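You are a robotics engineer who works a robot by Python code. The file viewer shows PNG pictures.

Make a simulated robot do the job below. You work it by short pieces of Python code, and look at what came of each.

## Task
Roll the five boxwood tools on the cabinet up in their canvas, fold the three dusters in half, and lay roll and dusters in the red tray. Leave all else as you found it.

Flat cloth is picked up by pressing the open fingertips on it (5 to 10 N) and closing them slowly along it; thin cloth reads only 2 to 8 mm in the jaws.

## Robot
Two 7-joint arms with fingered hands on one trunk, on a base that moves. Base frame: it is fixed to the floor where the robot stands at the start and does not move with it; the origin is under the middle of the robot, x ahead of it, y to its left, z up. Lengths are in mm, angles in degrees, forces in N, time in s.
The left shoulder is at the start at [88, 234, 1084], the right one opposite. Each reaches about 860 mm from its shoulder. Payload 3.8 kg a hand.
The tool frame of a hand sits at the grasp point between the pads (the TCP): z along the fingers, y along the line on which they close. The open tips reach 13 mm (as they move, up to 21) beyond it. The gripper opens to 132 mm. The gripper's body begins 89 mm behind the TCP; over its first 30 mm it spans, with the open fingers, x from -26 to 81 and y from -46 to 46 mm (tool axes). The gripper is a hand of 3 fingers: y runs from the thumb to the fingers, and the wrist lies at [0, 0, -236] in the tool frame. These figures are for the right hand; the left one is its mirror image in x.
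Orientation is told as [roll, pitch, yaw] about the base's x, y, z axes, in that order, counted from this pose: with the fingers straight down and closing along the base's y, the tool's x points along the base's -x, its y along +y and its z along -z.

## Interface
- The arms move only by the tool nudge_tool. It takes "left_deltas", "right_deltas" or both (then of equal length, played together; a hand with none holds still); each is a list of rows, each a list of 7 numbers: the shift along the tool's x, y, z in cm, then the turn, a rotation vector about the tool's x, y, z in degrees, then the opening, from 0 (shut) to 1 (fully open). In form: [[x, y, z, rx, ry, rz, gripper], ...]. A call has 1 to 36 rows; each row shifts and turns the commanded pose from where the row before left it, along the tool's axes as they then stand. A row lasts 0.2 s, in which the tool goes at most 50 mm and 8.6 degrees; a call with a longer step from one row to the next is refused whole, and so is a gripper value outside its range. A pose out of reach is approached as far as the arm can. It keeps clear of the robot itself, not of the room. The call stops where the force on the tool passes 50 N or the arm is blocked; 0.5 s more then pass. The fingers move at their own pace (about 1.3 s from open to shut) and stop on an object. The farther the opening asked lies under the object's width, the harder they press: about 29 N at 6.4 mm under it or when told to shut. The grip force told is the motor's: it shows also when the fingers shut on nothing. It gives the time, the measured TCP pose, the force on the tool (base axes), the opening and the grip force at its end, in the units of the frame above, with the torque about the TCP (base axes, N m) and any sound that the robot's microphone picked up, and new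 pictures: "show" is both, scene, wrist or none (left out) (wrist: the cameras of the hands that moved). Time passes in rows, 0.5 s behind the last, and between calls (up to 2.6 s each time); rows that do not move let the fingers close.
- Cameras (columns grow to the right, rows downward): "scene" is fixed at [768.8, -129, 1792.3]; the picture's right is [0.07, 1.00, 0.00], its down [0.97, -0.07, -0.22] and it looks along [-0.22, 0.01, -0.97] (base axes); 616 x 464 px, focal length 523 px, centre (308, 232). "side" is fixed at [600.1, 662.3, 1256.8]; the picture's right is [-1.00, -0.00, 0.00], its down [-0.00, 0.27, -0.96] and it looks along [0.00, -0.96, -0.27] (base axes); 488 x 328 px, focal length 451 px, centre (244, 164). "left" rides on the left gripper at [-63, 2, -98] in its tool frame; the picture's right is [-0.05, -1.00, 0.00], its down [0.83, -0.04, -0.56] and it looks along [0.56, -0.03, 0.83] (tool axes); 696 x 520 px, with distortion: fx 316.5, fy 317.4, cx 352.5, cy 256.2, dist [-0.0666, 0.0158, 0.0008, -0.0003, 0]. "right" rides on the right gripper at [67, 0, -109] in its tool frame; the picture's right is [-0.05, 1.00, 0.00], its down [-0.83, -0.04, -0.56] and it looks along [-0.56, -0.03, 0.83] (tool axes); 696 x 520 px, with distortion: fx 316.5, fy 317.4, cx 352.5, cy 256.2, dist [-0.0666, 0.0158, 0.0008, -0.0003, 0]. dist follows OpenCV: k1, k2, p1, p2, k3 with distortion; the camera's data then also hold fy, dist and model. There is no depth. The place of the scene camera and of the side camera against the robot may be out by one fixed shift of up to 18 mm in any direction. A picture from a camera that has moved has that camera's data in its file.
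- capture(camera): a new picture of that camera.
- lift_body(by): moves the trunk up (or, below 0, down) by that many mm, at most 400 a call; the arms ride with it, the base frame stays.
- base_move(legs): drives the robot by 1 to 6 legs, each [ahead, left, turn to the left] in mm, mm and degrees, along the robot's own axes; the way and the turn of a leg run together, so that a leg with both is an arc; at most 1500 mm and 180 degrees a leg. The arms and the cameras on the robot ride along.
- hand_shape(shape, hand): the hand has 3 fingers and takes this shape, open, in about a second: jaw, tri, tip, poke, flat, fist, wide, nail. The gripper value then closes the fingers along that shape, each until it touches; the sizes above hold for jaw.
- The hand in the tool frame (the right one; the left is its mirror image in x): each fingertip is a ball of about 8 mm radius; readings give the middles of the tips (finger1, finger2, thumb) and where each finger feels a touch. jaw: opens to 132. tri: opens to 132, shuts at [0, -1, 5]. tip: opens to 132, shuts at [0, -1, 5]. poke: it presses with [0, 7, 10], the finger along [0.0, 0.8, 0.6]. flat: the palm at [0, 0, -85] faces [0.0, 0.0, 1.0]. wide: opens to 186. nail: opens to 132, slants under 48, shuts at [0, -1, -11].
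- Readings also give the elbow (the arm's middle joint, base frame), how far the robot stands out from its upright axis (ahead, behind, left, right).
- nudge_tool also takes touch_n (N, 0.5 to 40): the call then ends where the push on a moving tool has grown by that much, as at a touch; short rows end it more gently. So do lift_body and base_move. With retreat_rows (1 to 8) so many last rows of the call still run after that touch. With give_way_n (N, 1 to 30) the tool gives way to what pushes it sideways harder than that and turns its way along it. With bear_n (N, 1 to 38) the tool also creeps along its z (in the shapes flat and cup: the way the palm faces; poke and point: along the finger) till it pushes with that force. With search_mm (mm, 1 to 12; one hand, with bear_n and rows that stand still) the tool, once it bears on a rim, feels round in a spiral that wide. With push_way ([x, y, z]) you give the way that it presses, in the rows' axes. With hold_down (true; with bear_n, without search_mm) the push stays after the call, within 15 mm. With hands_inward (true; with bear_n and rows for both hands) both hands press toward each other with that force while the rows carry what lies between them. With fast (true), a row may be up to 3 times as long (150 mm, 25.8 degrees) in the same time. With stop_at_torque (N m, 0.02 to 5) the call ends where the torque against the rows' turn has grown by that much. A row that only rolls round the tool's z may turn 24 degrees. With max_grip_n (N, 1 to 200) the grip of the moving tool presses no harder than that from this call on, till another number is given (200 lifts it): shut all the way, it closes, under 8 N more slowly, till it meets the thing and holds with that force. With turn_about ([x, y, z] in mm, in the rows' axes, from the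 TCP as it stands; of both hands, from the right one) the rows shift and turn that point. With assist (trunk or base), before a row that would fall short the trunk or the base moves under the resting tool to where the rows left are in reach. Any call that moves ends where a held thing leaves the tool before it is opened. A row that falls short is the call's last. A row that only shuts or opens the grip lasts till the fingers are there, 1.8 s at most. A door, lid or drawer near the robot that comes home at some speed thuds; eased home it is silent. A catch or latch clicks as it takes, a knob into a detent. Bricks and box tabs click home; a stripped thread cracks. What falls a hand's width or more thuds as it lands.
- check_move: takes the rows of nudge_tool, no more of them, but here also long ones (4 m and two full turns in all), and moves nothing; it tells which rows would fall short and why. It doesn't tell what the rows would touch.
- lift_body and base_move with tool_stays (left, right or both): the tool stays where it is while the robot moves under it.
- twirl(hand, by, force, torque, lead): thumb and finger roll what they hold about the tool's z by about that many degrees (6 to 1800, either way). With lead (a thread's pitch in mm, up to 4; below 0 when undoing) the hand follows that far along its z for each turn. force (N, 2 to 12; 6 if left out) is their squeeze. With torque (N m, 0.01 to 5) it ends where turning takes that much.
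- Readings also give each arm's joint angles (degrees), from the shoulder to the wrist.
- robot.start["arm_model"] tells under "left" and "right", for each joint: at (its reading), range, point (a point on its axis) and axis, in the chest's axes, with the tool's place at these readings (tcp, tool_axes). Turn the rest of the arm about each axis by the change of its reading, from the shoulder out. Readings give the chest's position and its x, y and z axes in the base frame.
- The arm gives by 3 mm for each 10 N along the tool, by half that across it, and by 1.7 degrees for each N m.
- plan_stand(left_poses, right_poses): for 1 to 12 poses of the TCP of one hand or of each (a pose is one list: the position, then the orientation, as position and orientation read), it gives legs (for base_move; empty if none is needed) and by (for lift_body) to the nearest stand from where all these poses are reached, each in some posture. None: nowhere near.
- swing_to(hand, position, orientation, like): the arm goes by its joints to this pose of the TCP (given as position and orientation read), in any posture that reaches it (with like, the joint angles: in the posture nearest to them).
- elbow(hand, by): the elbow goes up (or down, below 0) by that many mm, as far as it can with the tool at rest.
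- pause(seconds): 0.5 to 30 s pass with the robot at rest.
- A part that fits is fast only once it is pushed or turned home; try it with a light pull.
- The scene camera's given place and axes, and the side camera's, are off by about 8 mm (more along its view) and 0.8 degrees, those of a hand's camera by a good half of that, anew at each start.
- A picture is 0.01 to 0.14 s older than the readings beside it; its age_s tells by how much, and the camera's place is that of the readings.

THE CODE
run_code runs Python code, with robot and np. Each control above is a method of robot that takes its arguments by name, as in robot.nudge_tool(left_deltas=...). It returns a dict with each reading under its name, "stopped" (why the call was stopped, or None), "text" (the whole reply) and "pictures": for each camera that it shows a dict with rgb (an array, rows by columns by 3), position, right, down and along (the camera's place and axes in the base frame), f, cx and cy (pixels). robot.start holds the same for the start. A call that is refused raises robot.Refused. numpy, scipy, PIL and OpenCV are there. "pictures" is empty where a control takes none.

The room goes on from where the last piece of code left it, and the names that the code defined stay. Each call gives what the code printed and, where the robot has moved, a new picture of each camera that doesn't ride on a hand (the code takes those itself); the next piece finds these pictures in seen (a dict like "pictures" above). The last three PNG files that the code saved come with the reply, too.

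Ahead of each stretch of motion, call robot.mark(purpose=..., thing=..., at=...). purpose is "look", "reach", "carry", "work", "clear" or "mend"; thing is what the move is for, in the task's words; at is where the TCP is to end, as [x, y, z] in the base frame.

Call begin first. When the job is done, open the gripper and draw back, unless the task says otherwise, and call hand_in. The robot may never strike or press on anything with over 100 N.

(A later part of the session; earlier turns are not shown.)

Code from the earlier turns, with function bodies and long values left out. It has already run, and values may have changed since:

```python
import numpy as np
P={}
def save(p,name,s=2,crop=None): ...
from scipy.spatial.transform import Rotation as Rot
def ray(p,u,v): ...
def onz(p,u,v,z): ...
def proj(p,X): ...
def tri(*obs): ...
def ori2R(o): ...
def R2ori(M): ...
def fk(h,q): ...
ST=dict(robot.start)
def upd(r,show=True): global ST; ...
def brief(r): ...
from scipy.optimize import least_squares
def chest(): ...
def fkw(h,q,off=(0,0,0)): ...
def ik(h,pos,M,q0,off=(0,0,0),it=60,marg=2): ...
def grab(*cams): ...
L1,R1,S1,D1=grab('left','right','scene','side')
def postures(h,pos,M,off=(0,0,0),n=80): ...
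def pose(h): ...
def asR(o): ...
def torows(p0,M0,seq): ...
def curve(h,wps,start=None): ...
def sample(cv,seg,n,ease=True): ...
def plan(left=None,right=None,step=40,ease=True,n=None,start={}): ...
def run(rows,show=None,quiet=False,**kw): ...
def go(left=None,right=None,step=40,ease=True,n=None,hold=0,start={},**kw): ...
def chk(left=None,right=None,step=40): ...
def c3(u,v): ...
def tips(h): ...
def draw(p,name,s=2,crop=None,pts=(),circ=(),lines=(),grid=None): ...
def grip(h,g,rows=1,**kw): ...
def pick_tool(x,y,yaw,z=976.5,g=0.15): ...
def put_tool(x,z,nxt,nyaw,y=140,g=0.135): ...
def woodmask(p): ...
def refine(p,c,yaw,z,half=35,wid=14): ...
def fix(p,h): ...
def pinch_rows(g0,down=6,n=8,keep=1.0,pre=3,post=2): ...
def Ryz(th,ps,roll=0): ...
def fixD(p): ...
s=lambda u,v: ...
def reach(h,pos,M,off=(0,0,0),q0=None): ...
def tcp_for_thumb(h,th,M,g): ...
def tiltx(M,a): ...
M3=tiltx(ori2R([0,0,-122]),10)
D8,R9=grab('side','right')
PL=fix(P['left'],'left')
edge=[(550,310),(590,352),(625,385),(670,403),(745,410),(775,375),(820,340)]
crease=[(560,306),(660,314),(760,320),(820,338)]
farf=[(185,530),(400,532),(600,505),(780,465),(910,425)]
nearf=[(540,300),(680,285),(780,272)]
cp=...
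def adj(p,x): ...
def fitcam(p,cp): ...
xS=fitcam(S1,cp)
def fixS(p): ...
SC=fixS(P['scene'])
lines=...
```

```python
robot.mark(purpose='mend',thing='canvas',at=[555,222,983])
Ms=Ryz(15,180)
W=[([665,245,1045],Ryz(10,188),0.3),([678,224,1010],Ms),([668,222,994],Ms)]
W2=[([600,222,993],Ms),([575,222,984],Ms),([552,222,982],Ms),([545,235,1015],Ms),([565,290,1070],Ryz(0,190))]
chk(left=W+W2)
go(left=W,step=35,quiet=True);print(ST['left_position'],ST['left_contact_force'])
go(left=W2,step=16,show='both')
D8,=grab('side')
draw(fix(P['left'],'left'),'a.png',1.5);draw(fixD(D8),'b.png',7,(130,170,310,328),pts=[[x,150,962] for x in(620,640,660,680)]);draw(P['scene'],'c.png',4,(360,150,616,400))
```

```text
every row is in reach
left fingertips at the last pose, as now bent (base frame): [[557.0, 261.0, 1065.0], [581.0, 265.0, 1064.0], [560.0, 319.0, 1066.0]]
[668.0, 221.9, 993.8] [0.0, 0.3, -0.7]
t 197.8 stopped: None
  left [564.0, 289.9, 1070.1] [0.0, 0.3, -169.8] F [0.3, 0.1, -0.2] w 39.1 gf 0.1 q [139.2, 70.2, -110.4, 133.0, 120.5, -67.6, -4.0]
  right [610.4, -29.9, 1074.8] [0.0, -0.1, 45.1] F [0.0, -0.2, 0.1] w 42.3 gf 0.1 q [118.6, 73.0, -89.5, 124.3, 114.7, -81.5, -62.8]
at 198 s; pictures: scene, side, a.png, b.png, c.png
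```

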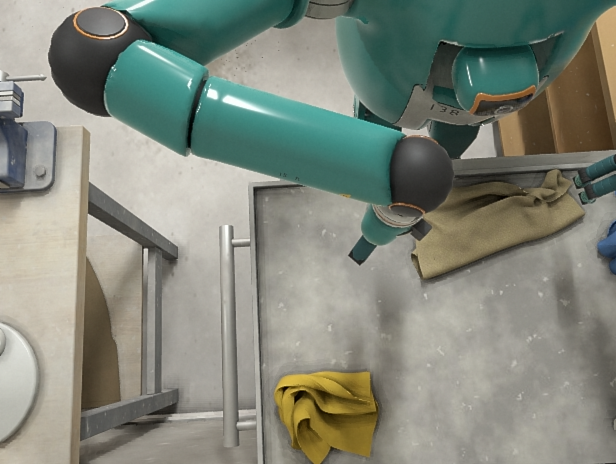

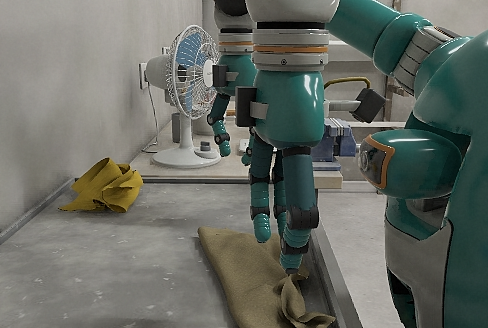

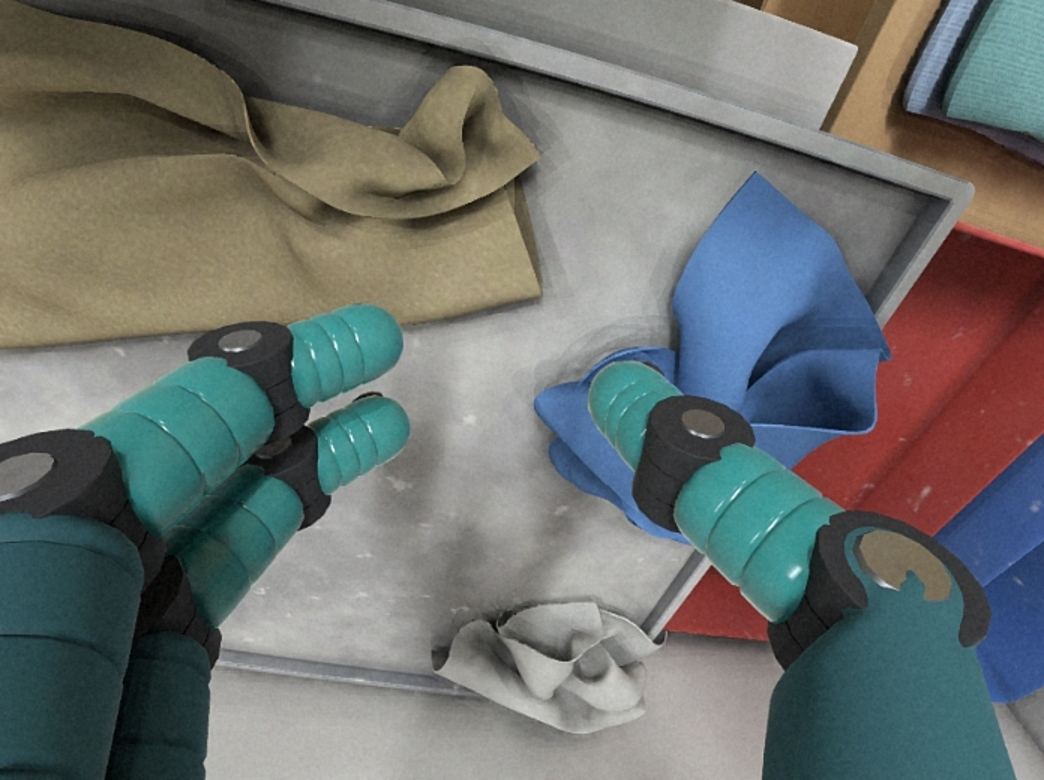

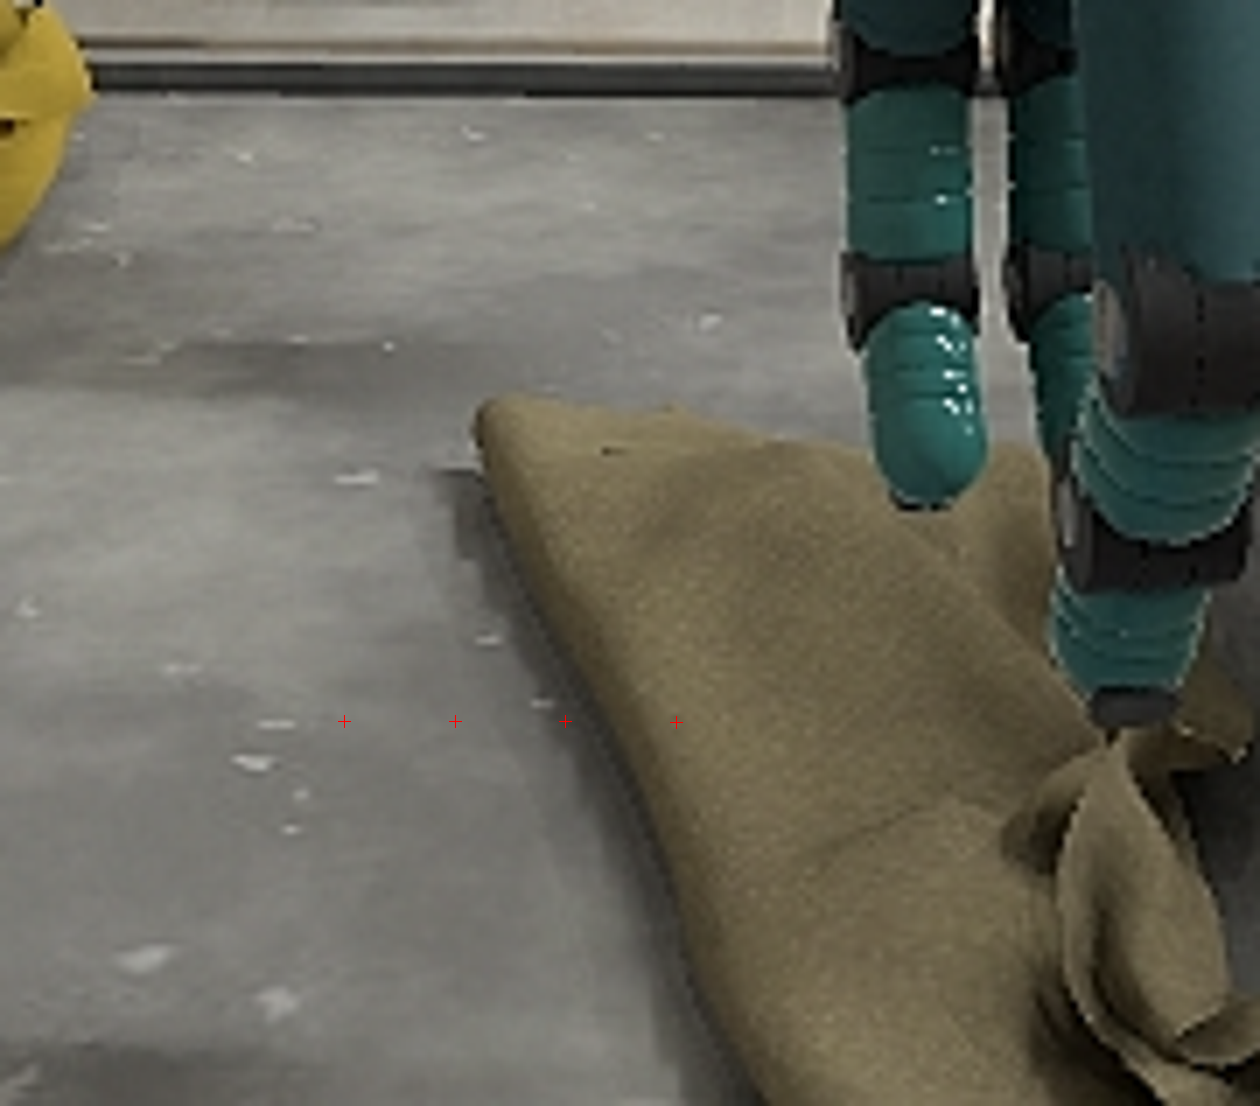

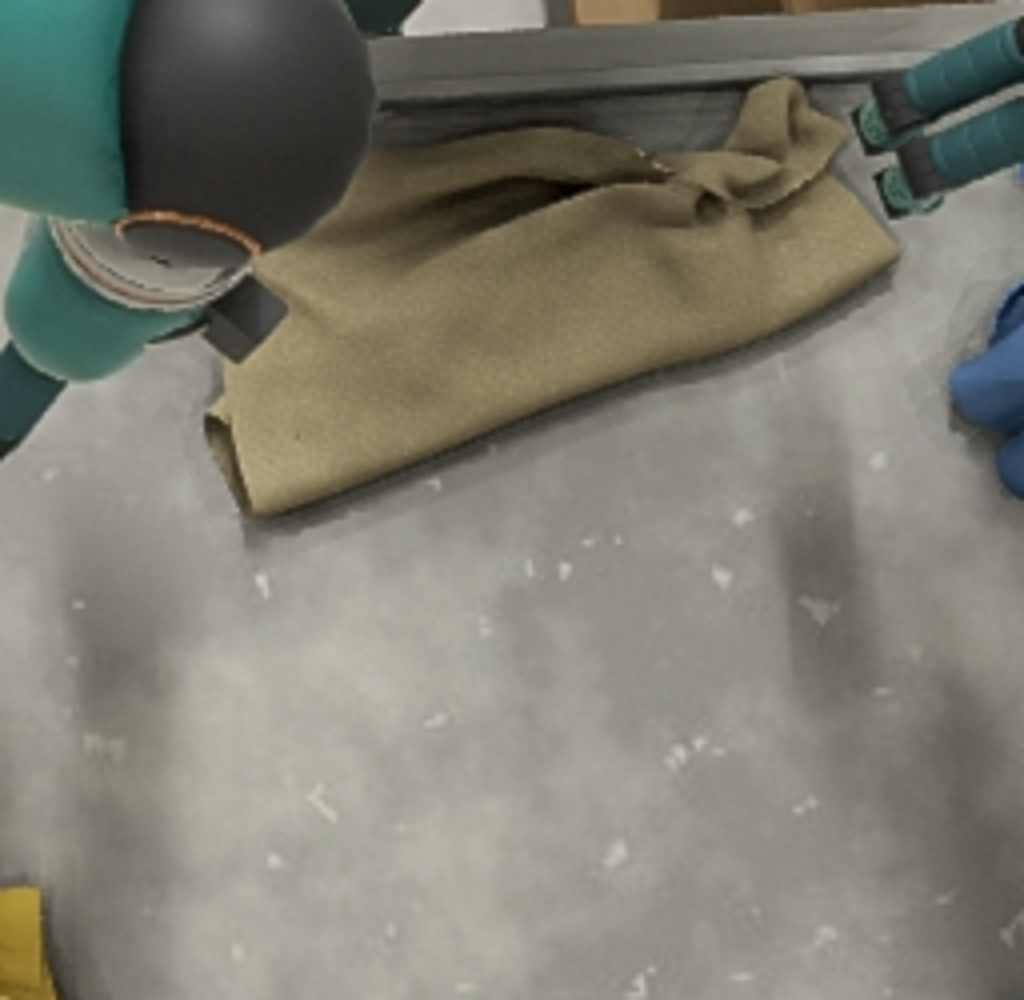

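```python
R10,L10,S10,D10=grab('right','left','scene','side');R10=fix(R10,'right');L10=fix(L10,'left');S10=fixS(S10)
draw(R10,'a.png',3,(330,60,696,420));draw(L10,'b.png',5,(130,20,400,220))
print(tri((L10,538/1.5,156/1.5),(S10,*s(846,128))),tri((L10,470/1.5,66/1.5),(S10,*s(778,78))))
draw(fixD(D10),'c.png',9,(220,215,360,328))
```

```text
(array([526.9, 293. , 972.4]), [0.2, 0.2]) (array([506. , 266.3, 978.3]), [0.6, 0.6])
at 198 s; pictures: a.png, b.png, c.png
```

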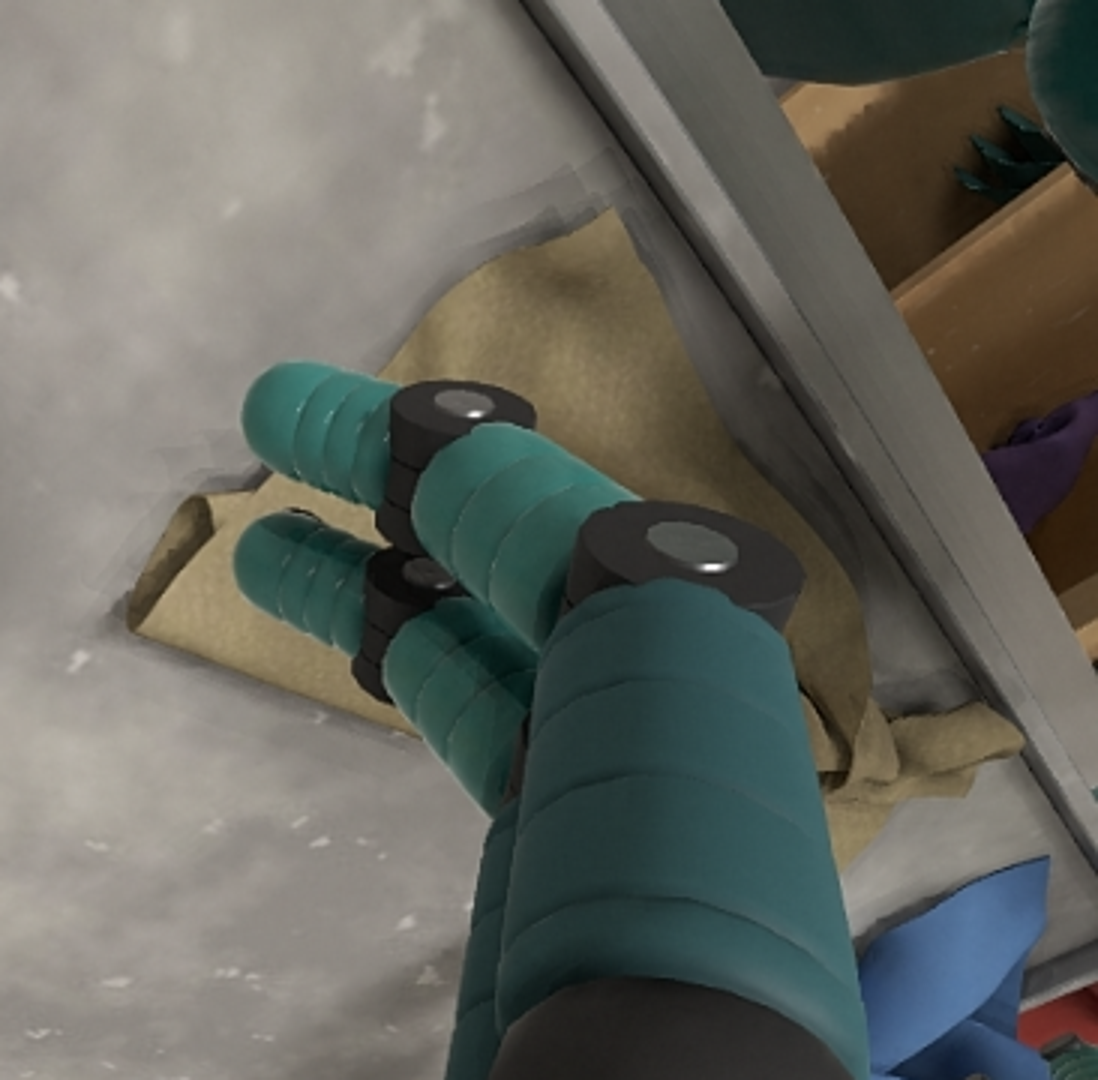

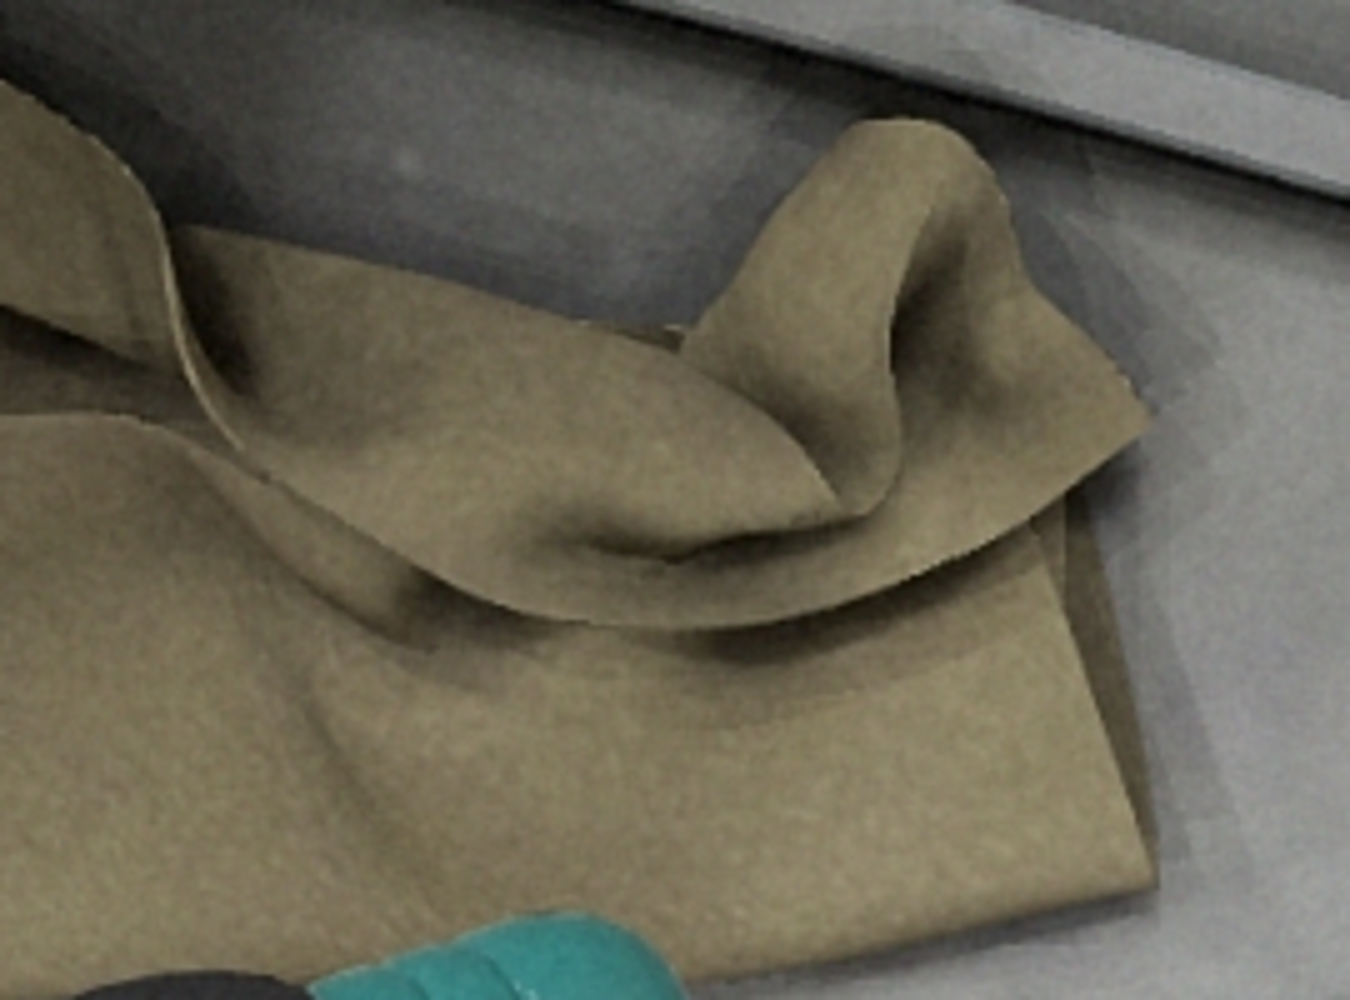

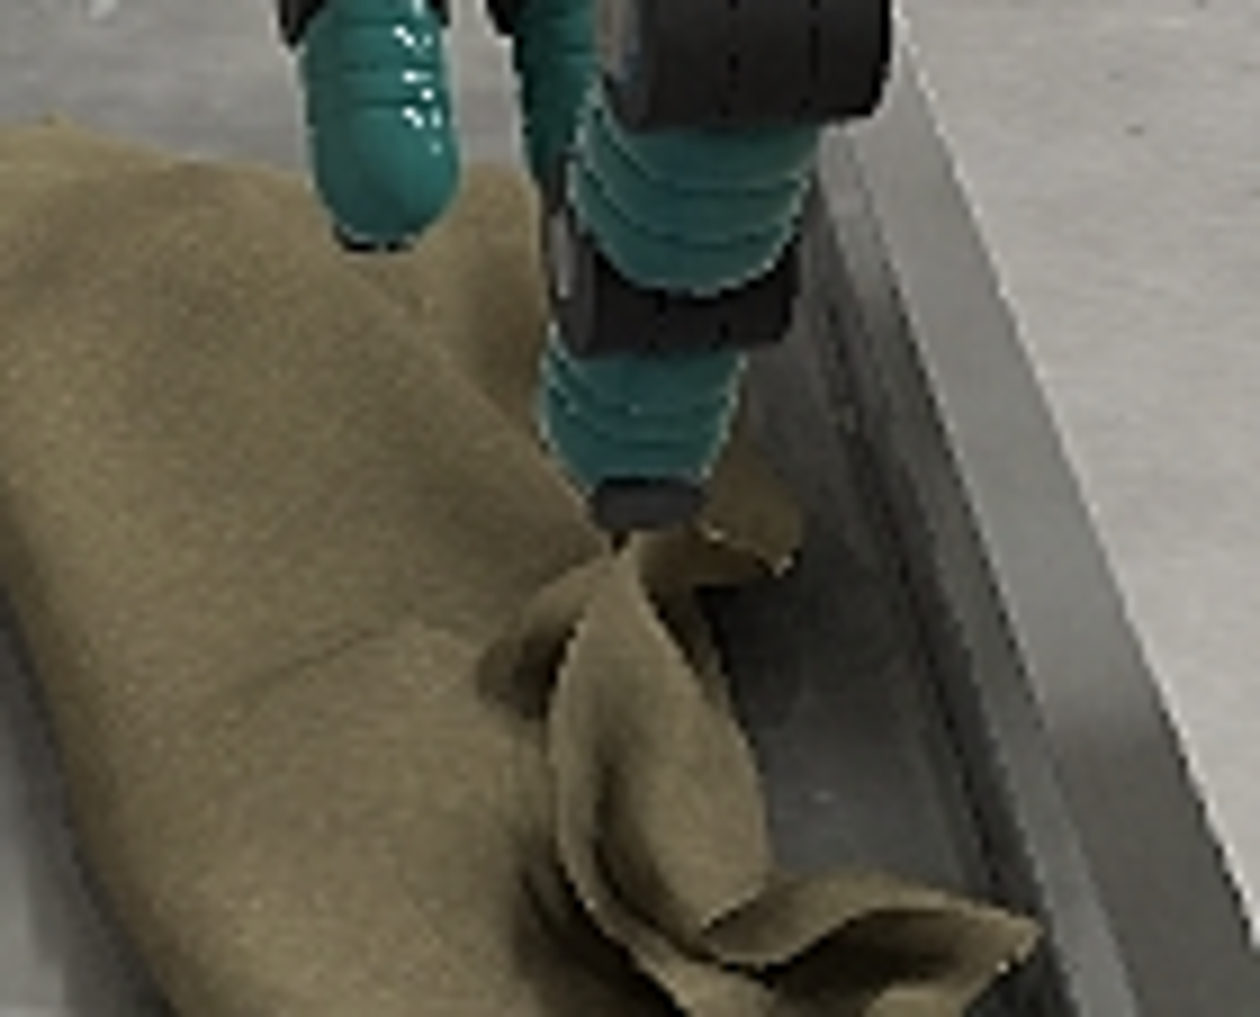

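```python
a=onz(S10,*s(250,517),968);b=onz(S10,*s(900,258),968);e=(b-a)/np.linalg.norm(b-a);nrm=np.array([e[1],-e[0],0]);m_=onz(S10,*s(600,385),968)
c=(a+b)/2;c=c+nrm*((m_-c)@nrm)-34*nrm-5*e;psi=np.degrees(np.arctan2(e[1],e[0]))-90;print(a,b,c,psi)
robot.mark(purpose='mend',thing='canvas roll',at=[c[0],c[1],992])
go(right=[([c[0],c[1]-25,1045],[0,0,psi+4],0.55),([c[0],c[1],1005],[0,0,psi],0.55)],left=[([570,310,1075],Ryz(0,190)),([585,340,1085],Ryz(0,190))],step=35,quiet=True)
r=go(right=[([c[0],c[1],983],None)],n=6,ease=False,touch_n=2,show='wrist');print(r.get('right_touch'))
draw(fix(P['right'],'right'),'a.png',1.5)
```

```text
[668.55684789  41.05240039 968.        ] [580.44589994 307.62654651 968.        ] [596.3264566  159.76074913 968.        ] 18.290308071425102
t 201.6 stopped: stopped in row 6 (right hand): the force on the tool changed by as much as was asked; the commanded pose now lies on the row's line, as far along as the tool got
  left [585.3, 340.4, 1084.3] [-0.2, -0.2, -169.9] F [0.2, 0.2, -0.4] w 39.1 gf 0.1 q [140.0, 78.7, -113.4, 129.4, 120.7, -73.8, -14.7]
  right [596.1, 159.9, 989.7] [0.0, 0.0, 18.5] F [0.0, -0.3, 1.2] w 72.5 gf 0.0 q [120.8, 35.7, -95.6, 111.9, 109.4, -66.9, -14.7]
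None
at 202 s; pictures: scene, side, a.png
```

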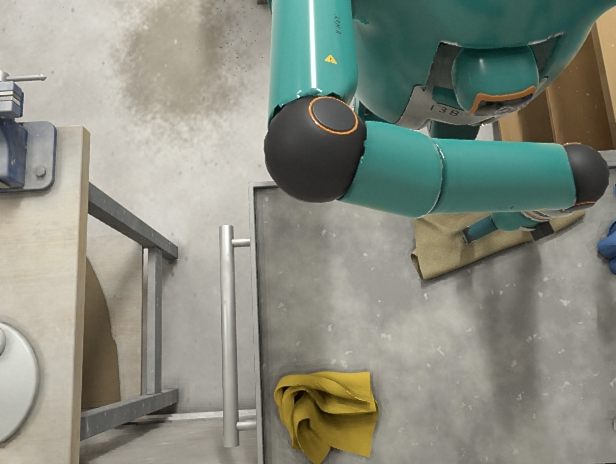

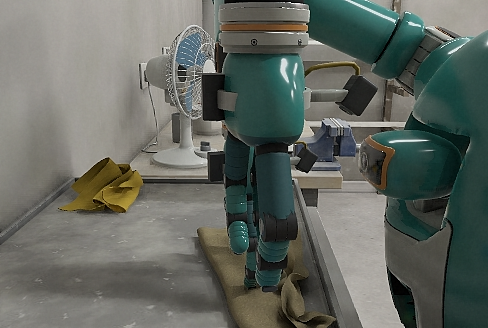

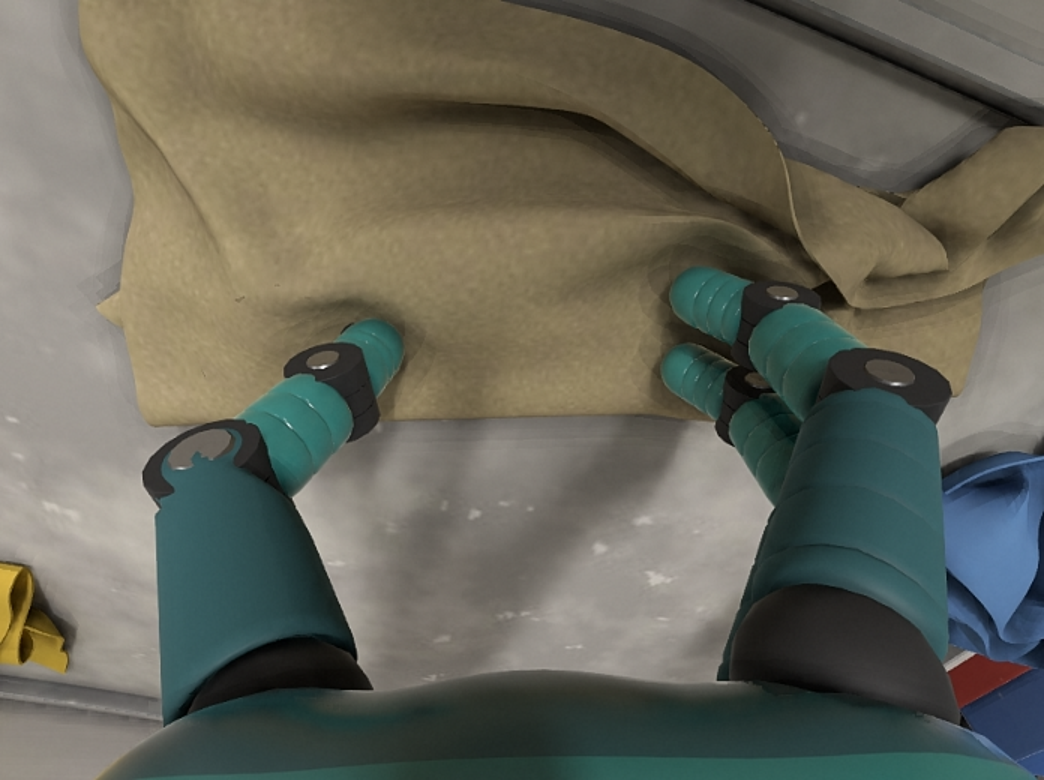

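```python
robot.mark(purpose='mend',thing='canvas roll',at=[700,125,989])
r=go(right=[([700,125,989.7],[0,0,0])],step=14,bear_n=2.5,hold_down=True,show='both')
L10,D10=grab('left','side')
draw(fix(P['right'],'right'),'a.png',1.5);draw(fix(L10,'left'),'b.png',1.5);draw(P['scene'],'c.png',4,(360,150,616,400))
```

```text
t 204.2 stopped: None
  left [585.1, 340.3, 1084.6] [-0.2, -0.1, -169.9] F [0.2, 0.0, -0.3] w 39.1 gf 0.1 q [140.0, 78.7, -113.4, 129.4, 120.7, -73.8, -14.7]
  right [699.3, 124.5, 989.4] [0.1, 0.0, -0.3] F [-1.0, 0.2, 2.6] w 72.5 gf 0.1 q [115.8, 38.6, -97.4, 95.0, 110.9, -71.4, -15.9]
at 204 s; pictures: scene, side, a.png, b.png, c.png
```

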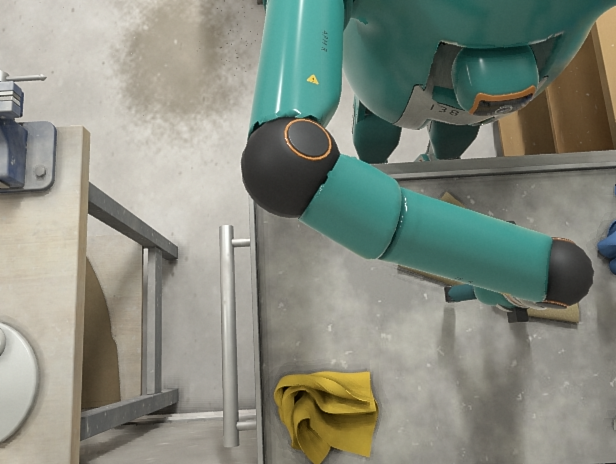

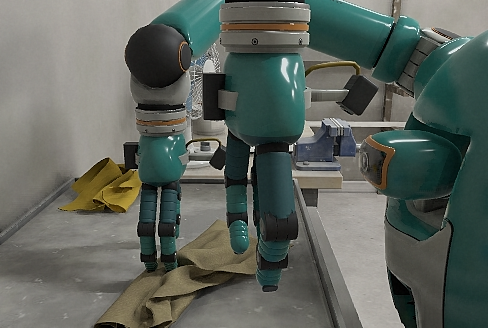

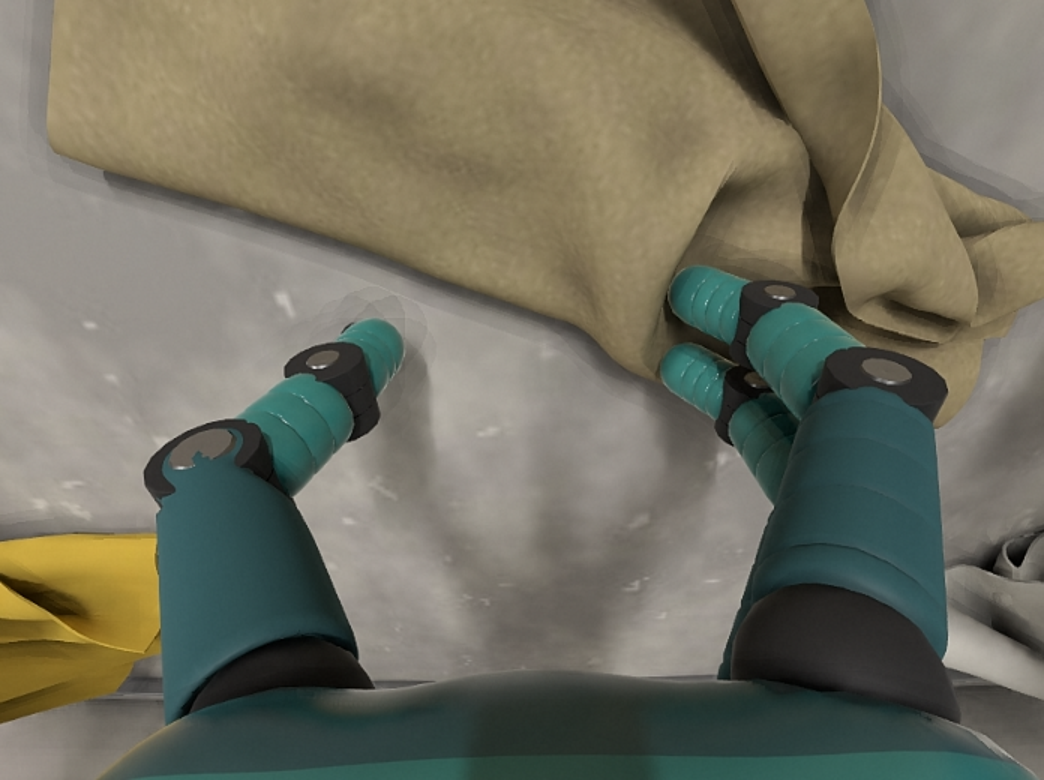

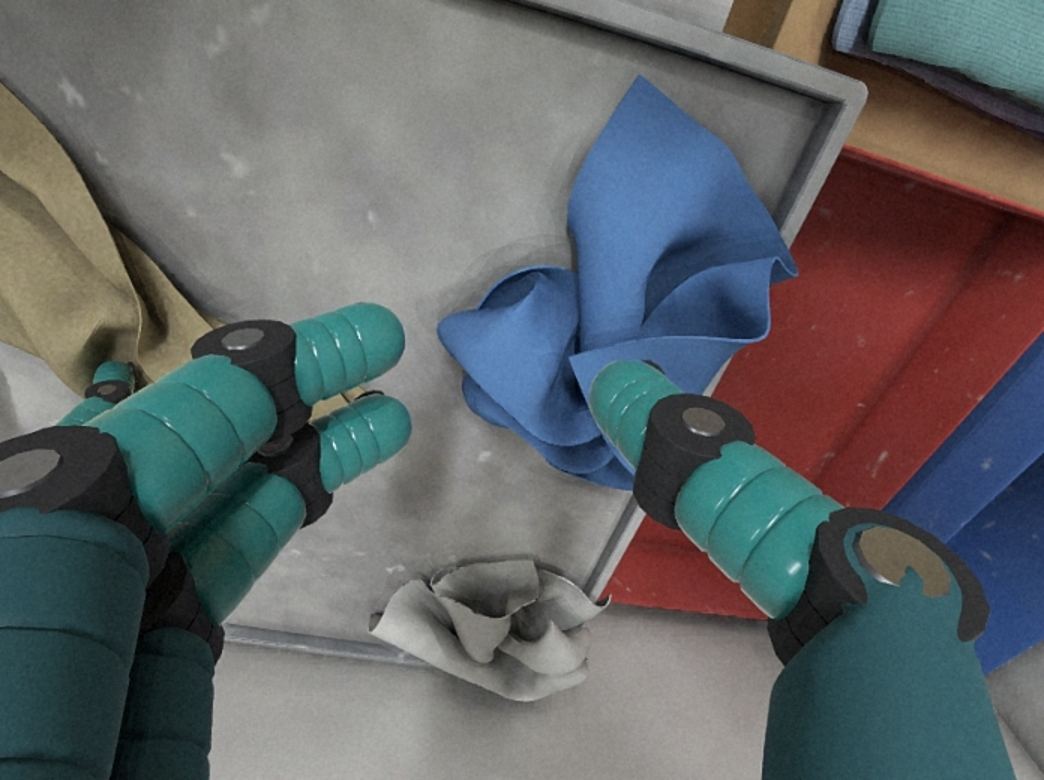

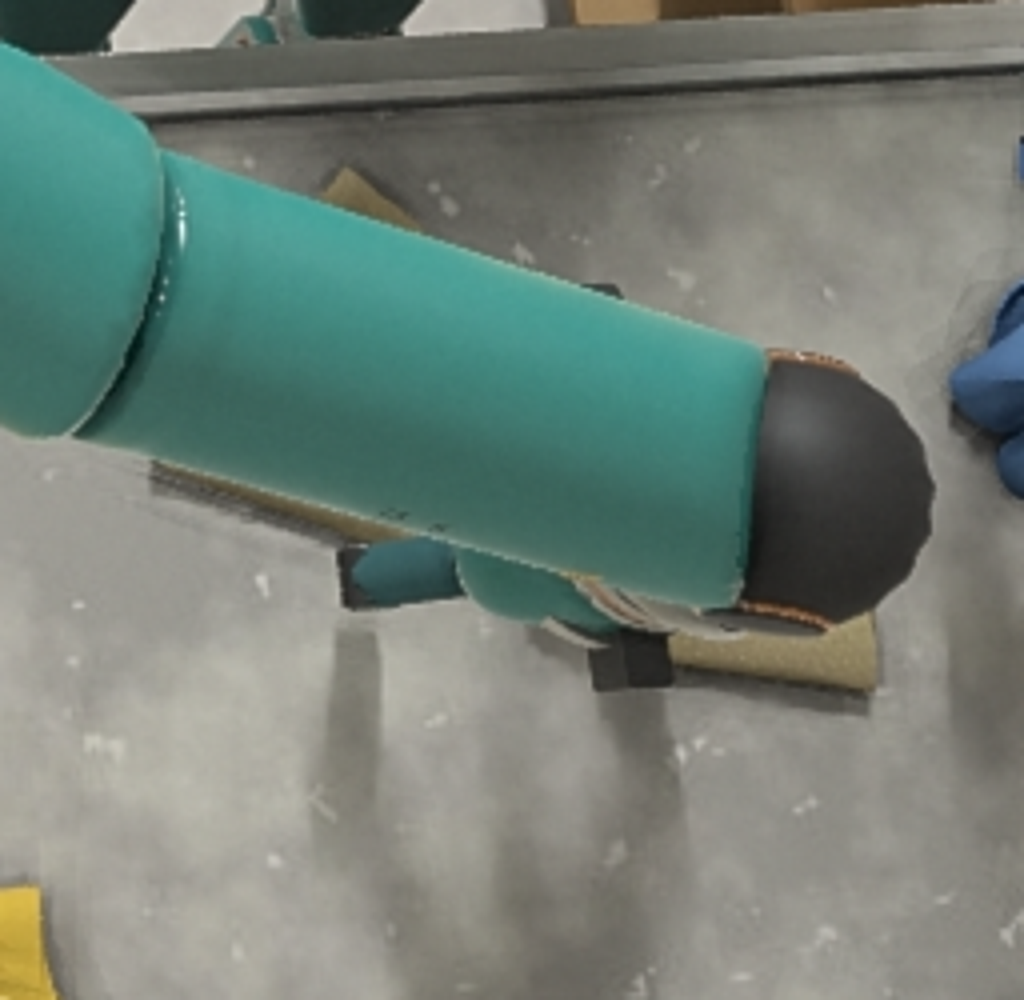

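```python
robot.mark(purpose='mend',thing='canvas',at=[670,290,1040])
go(left=[([665,300,1045],[0,0,165],0.36)],step=35,show='wrist')
R10,D10=grab('right','side');R10=fix(R10,'right');L11=fix(P['left'],'left')
draw(L11,'a.png',2,grid=(975,range(560,780,20),range(140,340,20)));draw(fixD(D10),'b.png',7,(70,190,250,328))
```

```text
t 206.0 stopped: None
  left [665.5, 299.8, 1044.8] [0.2, 0.1, 165.0] F [0.1, 0.0, -0.5] w 46.5 gf 0.0 q [128.8, 64.8, -110.3, 114.0, 117.3, -69.3, -42.3]
  right [699.8, 124.5, 989.2] [0.2, 0.0, -0.2] F [-0.4, -0.2, 2.1] w 72.7 gf 0.0 q [115.9, 38.8, -97.3, 95.1, 110.9, -71.3, -15.9]
at 206 s; pictures: scene, side, a.png, b.png
```

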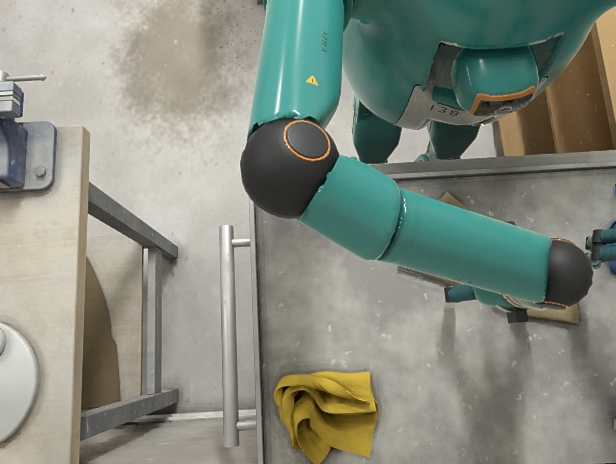

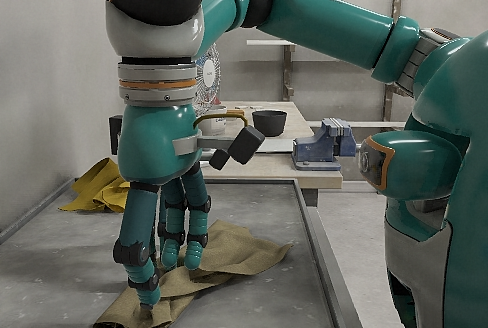

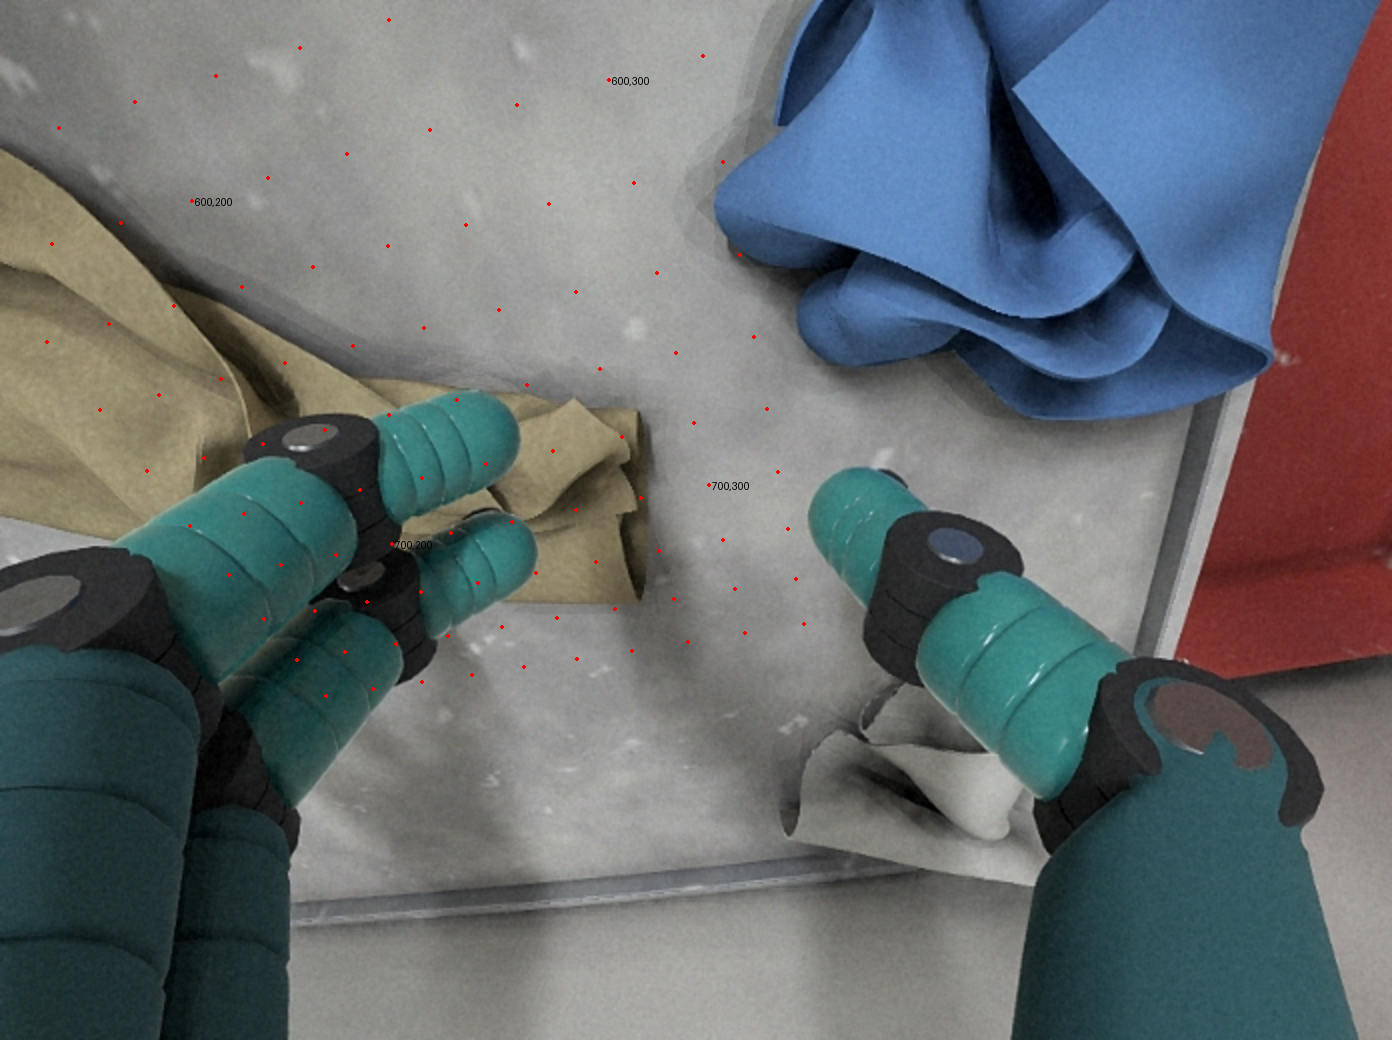

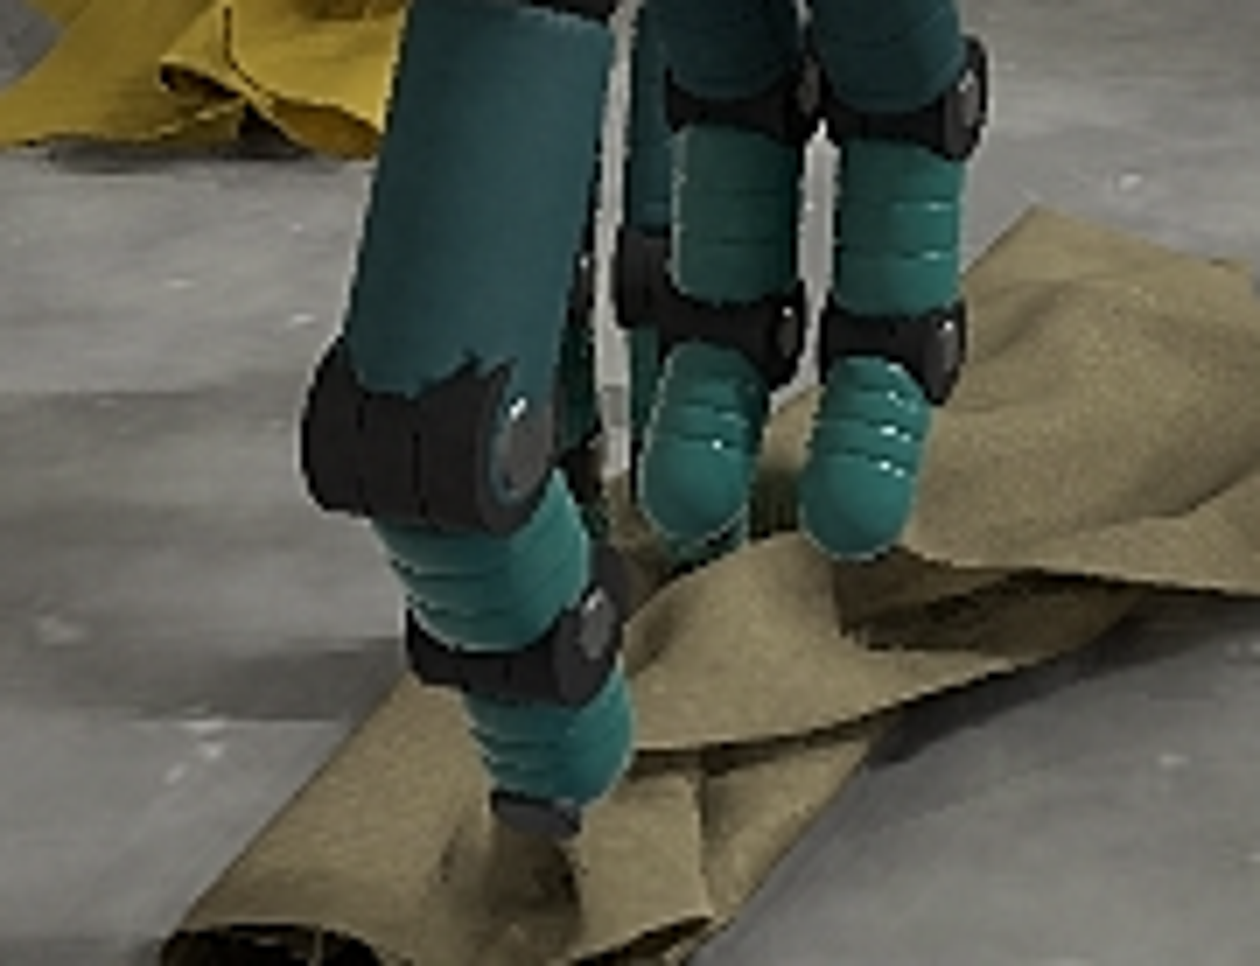

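```python
draw(R10,'a.png',4,(430,20,696,320));draw(L11,'b.png',6,(220,170,350,320))
for z in(970,980,990,1000):
    X=onz(L11,628/2,455/2,z);Y=onz(L11,575/2,400/2,z);print(z,X.round(),proj(R10,X).round(),proj(fixD(D10),X).round(),'hump',Y.round(),proj(R10,Y).round(),proj(fixD(D10),Y).round())
```

```text
970 [689. 279. 970.] [[706. 173.]] [[151. 331.]] hump [669. 270. 970.] [[710. 127.]] [[172. 325.]]
980 [684. 281. 980.] [[743. 169.]] [[155. 324.]] hump [665. 273. 980.] [[751. 122.]] [[175. 318.]]
990 [678. 284. 990.] [[789. 164.]] [[159. 316.]] hump [661. 276. 990.] [[803. 113.]] [[178. 311.]]
1000 [ 673.  286. 1000.] [[852. 156.]] [[164. 308.]] hump [ 657.  279. 1000.] [[878. 100.]] [[181. 304.]]
at 206 s; pictures: a.png, b.png
```

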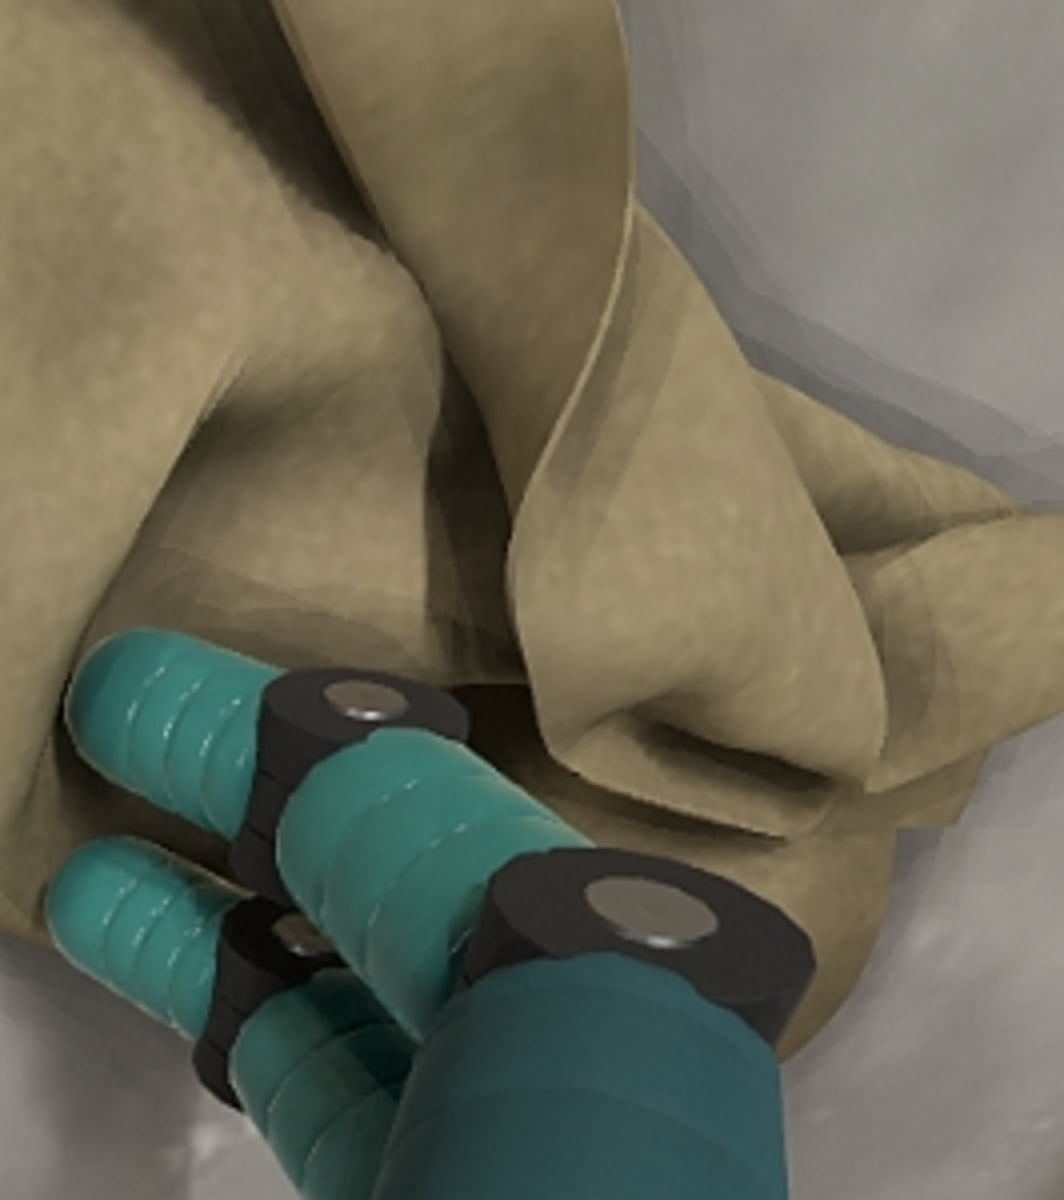

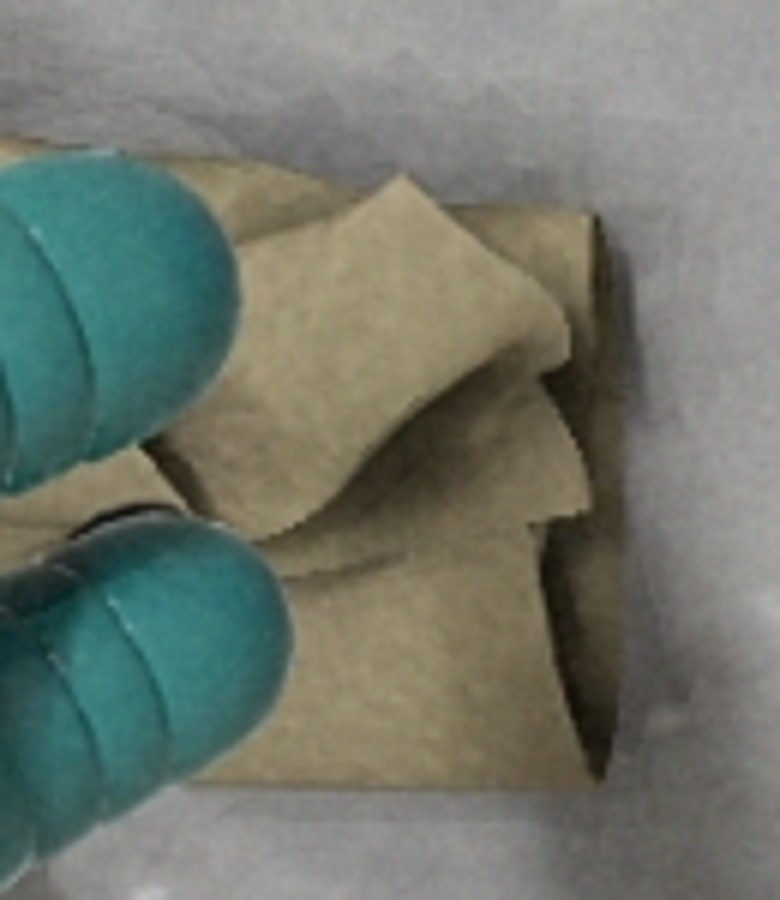

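```python
def curvematch(pa,pts,pb,curve,z0=960,z1=1060):
    cv=np.array(curve,float);Q=np.vstack([np.linspace(cv[i],cv[i+1],20) for i in range(len(cv)-1)]);out=[]
    for uv in pts:
        zs=np.arange(z0,z1,0.5);X=np.array([onz(pa,*uv,z) for z in zs]);U=proj(pb,X)
        d=np.linalg.norm(U[:,None]-Q[None],axis=2).min(1);i=d.argmin();out.append(X[i]);print(np.round(uv),X[i].round(),round(d[i],1))
    return out
rz=lambda u,v:(430+u/4,20+v/4)
Lc=np.array([(0,148),(80,200),(165,285),(215,345),(243,395),(252,430)])/2
_=curvematch(R10,[rz(625,40),rz(635,200),rz(600,350),rz(545,470),rz(510,560)],L11,Lc)
Lz=lambda u,v:(220+u/6,170+v/6)
print(tri((R10,*rz(868,792)),(L11,*Lz(255,543))),tri((R10,*rz(958,822)),(L11,*Lz(590,513))))
for z in(985,995,1005):print(z,onz(R10,*rz(550,760),z).round(),proj(fixD(D10),onz(R10,*rz(550,760),z)).round(),onz(R10,*rz(850,620),z).round())
```

```text
[586.  30.] [635. 195. 988.] 0.8
[589.  70.] [646. 197. 992.] 0.4
[580. 108.] [656. 196. 994.] 12.4
[566. 138.] [665. 193. 996.] 29.7
[558. 160.] [671. 192. 997.] 43.0
(array([699.6, 247. , 982.5]), [2.7, 2.7]) (array([712.1, 275.5, 968.4]), [2.8, 2.8])
985 [696. 210. 985.] [[156. 281.]] [682. 235. 985.]
995 [691. 202. 995.] [[161. 269.]] [678. 226. 995.]
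1005 [ 686.  195. 1005.] [[167. 258.]] [ 674.  216. 1005.]
at 206 s; pictures: none, as the robot has not moved
```

```python
robot.mark(purpose='mend',thing='canvas roll',at=[650,98,990])
go(right=[([697,122,1010],None,0.5),([655,100,1015],[0,0,-15],0.22),([650,97,1000],[0,0,-15])],step=25,quiet=True)
r=go(right=[([650,97,984],None)],n=5,ease=False,touch_n=2.5,quiet=True);print(ST['right_position'],ST['right_contact_force'])
Mp=Ryz(0,80,roll=-12)
robot.mark(purpose='mend',thing='canvas',at=[678,214,997])
go(left=[([675,245,1040],Ryz(0,105,-8),0.4),([679,216,1020],Mp,0.4)],step=35,show='wrist');print(Mp[:,2])
L12=fix(P['left'],'left');R12,=grab('right');R12=fix(R12,'right')
draw(L12,'a.png',2,circ=[(t,8) for t in tips('left')],pts=[[635,195,988],[656,196,994],[671,192,997],[691,202,995],[700,247,982]]);draw(R12,'b.png',1.5)
```

```text
[650.3, 97.2, 990.2] [-0.3, -0.2, 0.6]
t 212.6 stopped: None
  left [678.5, 216.1, 1020.3] [-2.1, 11.7, 79.8] F [1.0, -1.1, 1.4] w 52.2 gf 0.1 q [114.3, 59.1, -95.1, 110.4, 113.3, -64.0, -121.5]
  right [650.3, 97.3, 990.1] [-0.2, 0.1, -15.0] F [-0.2, 0.0, 0.7] w 29.0 gf 0.1 q [119.0, 45.2, -99.7, 109.4, 110.1, -67.8, 5.8]
[ 0.         -0.20791169 -0.9781476 ]
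at 213 s; pictures: scene, side, a.png, b.png
```

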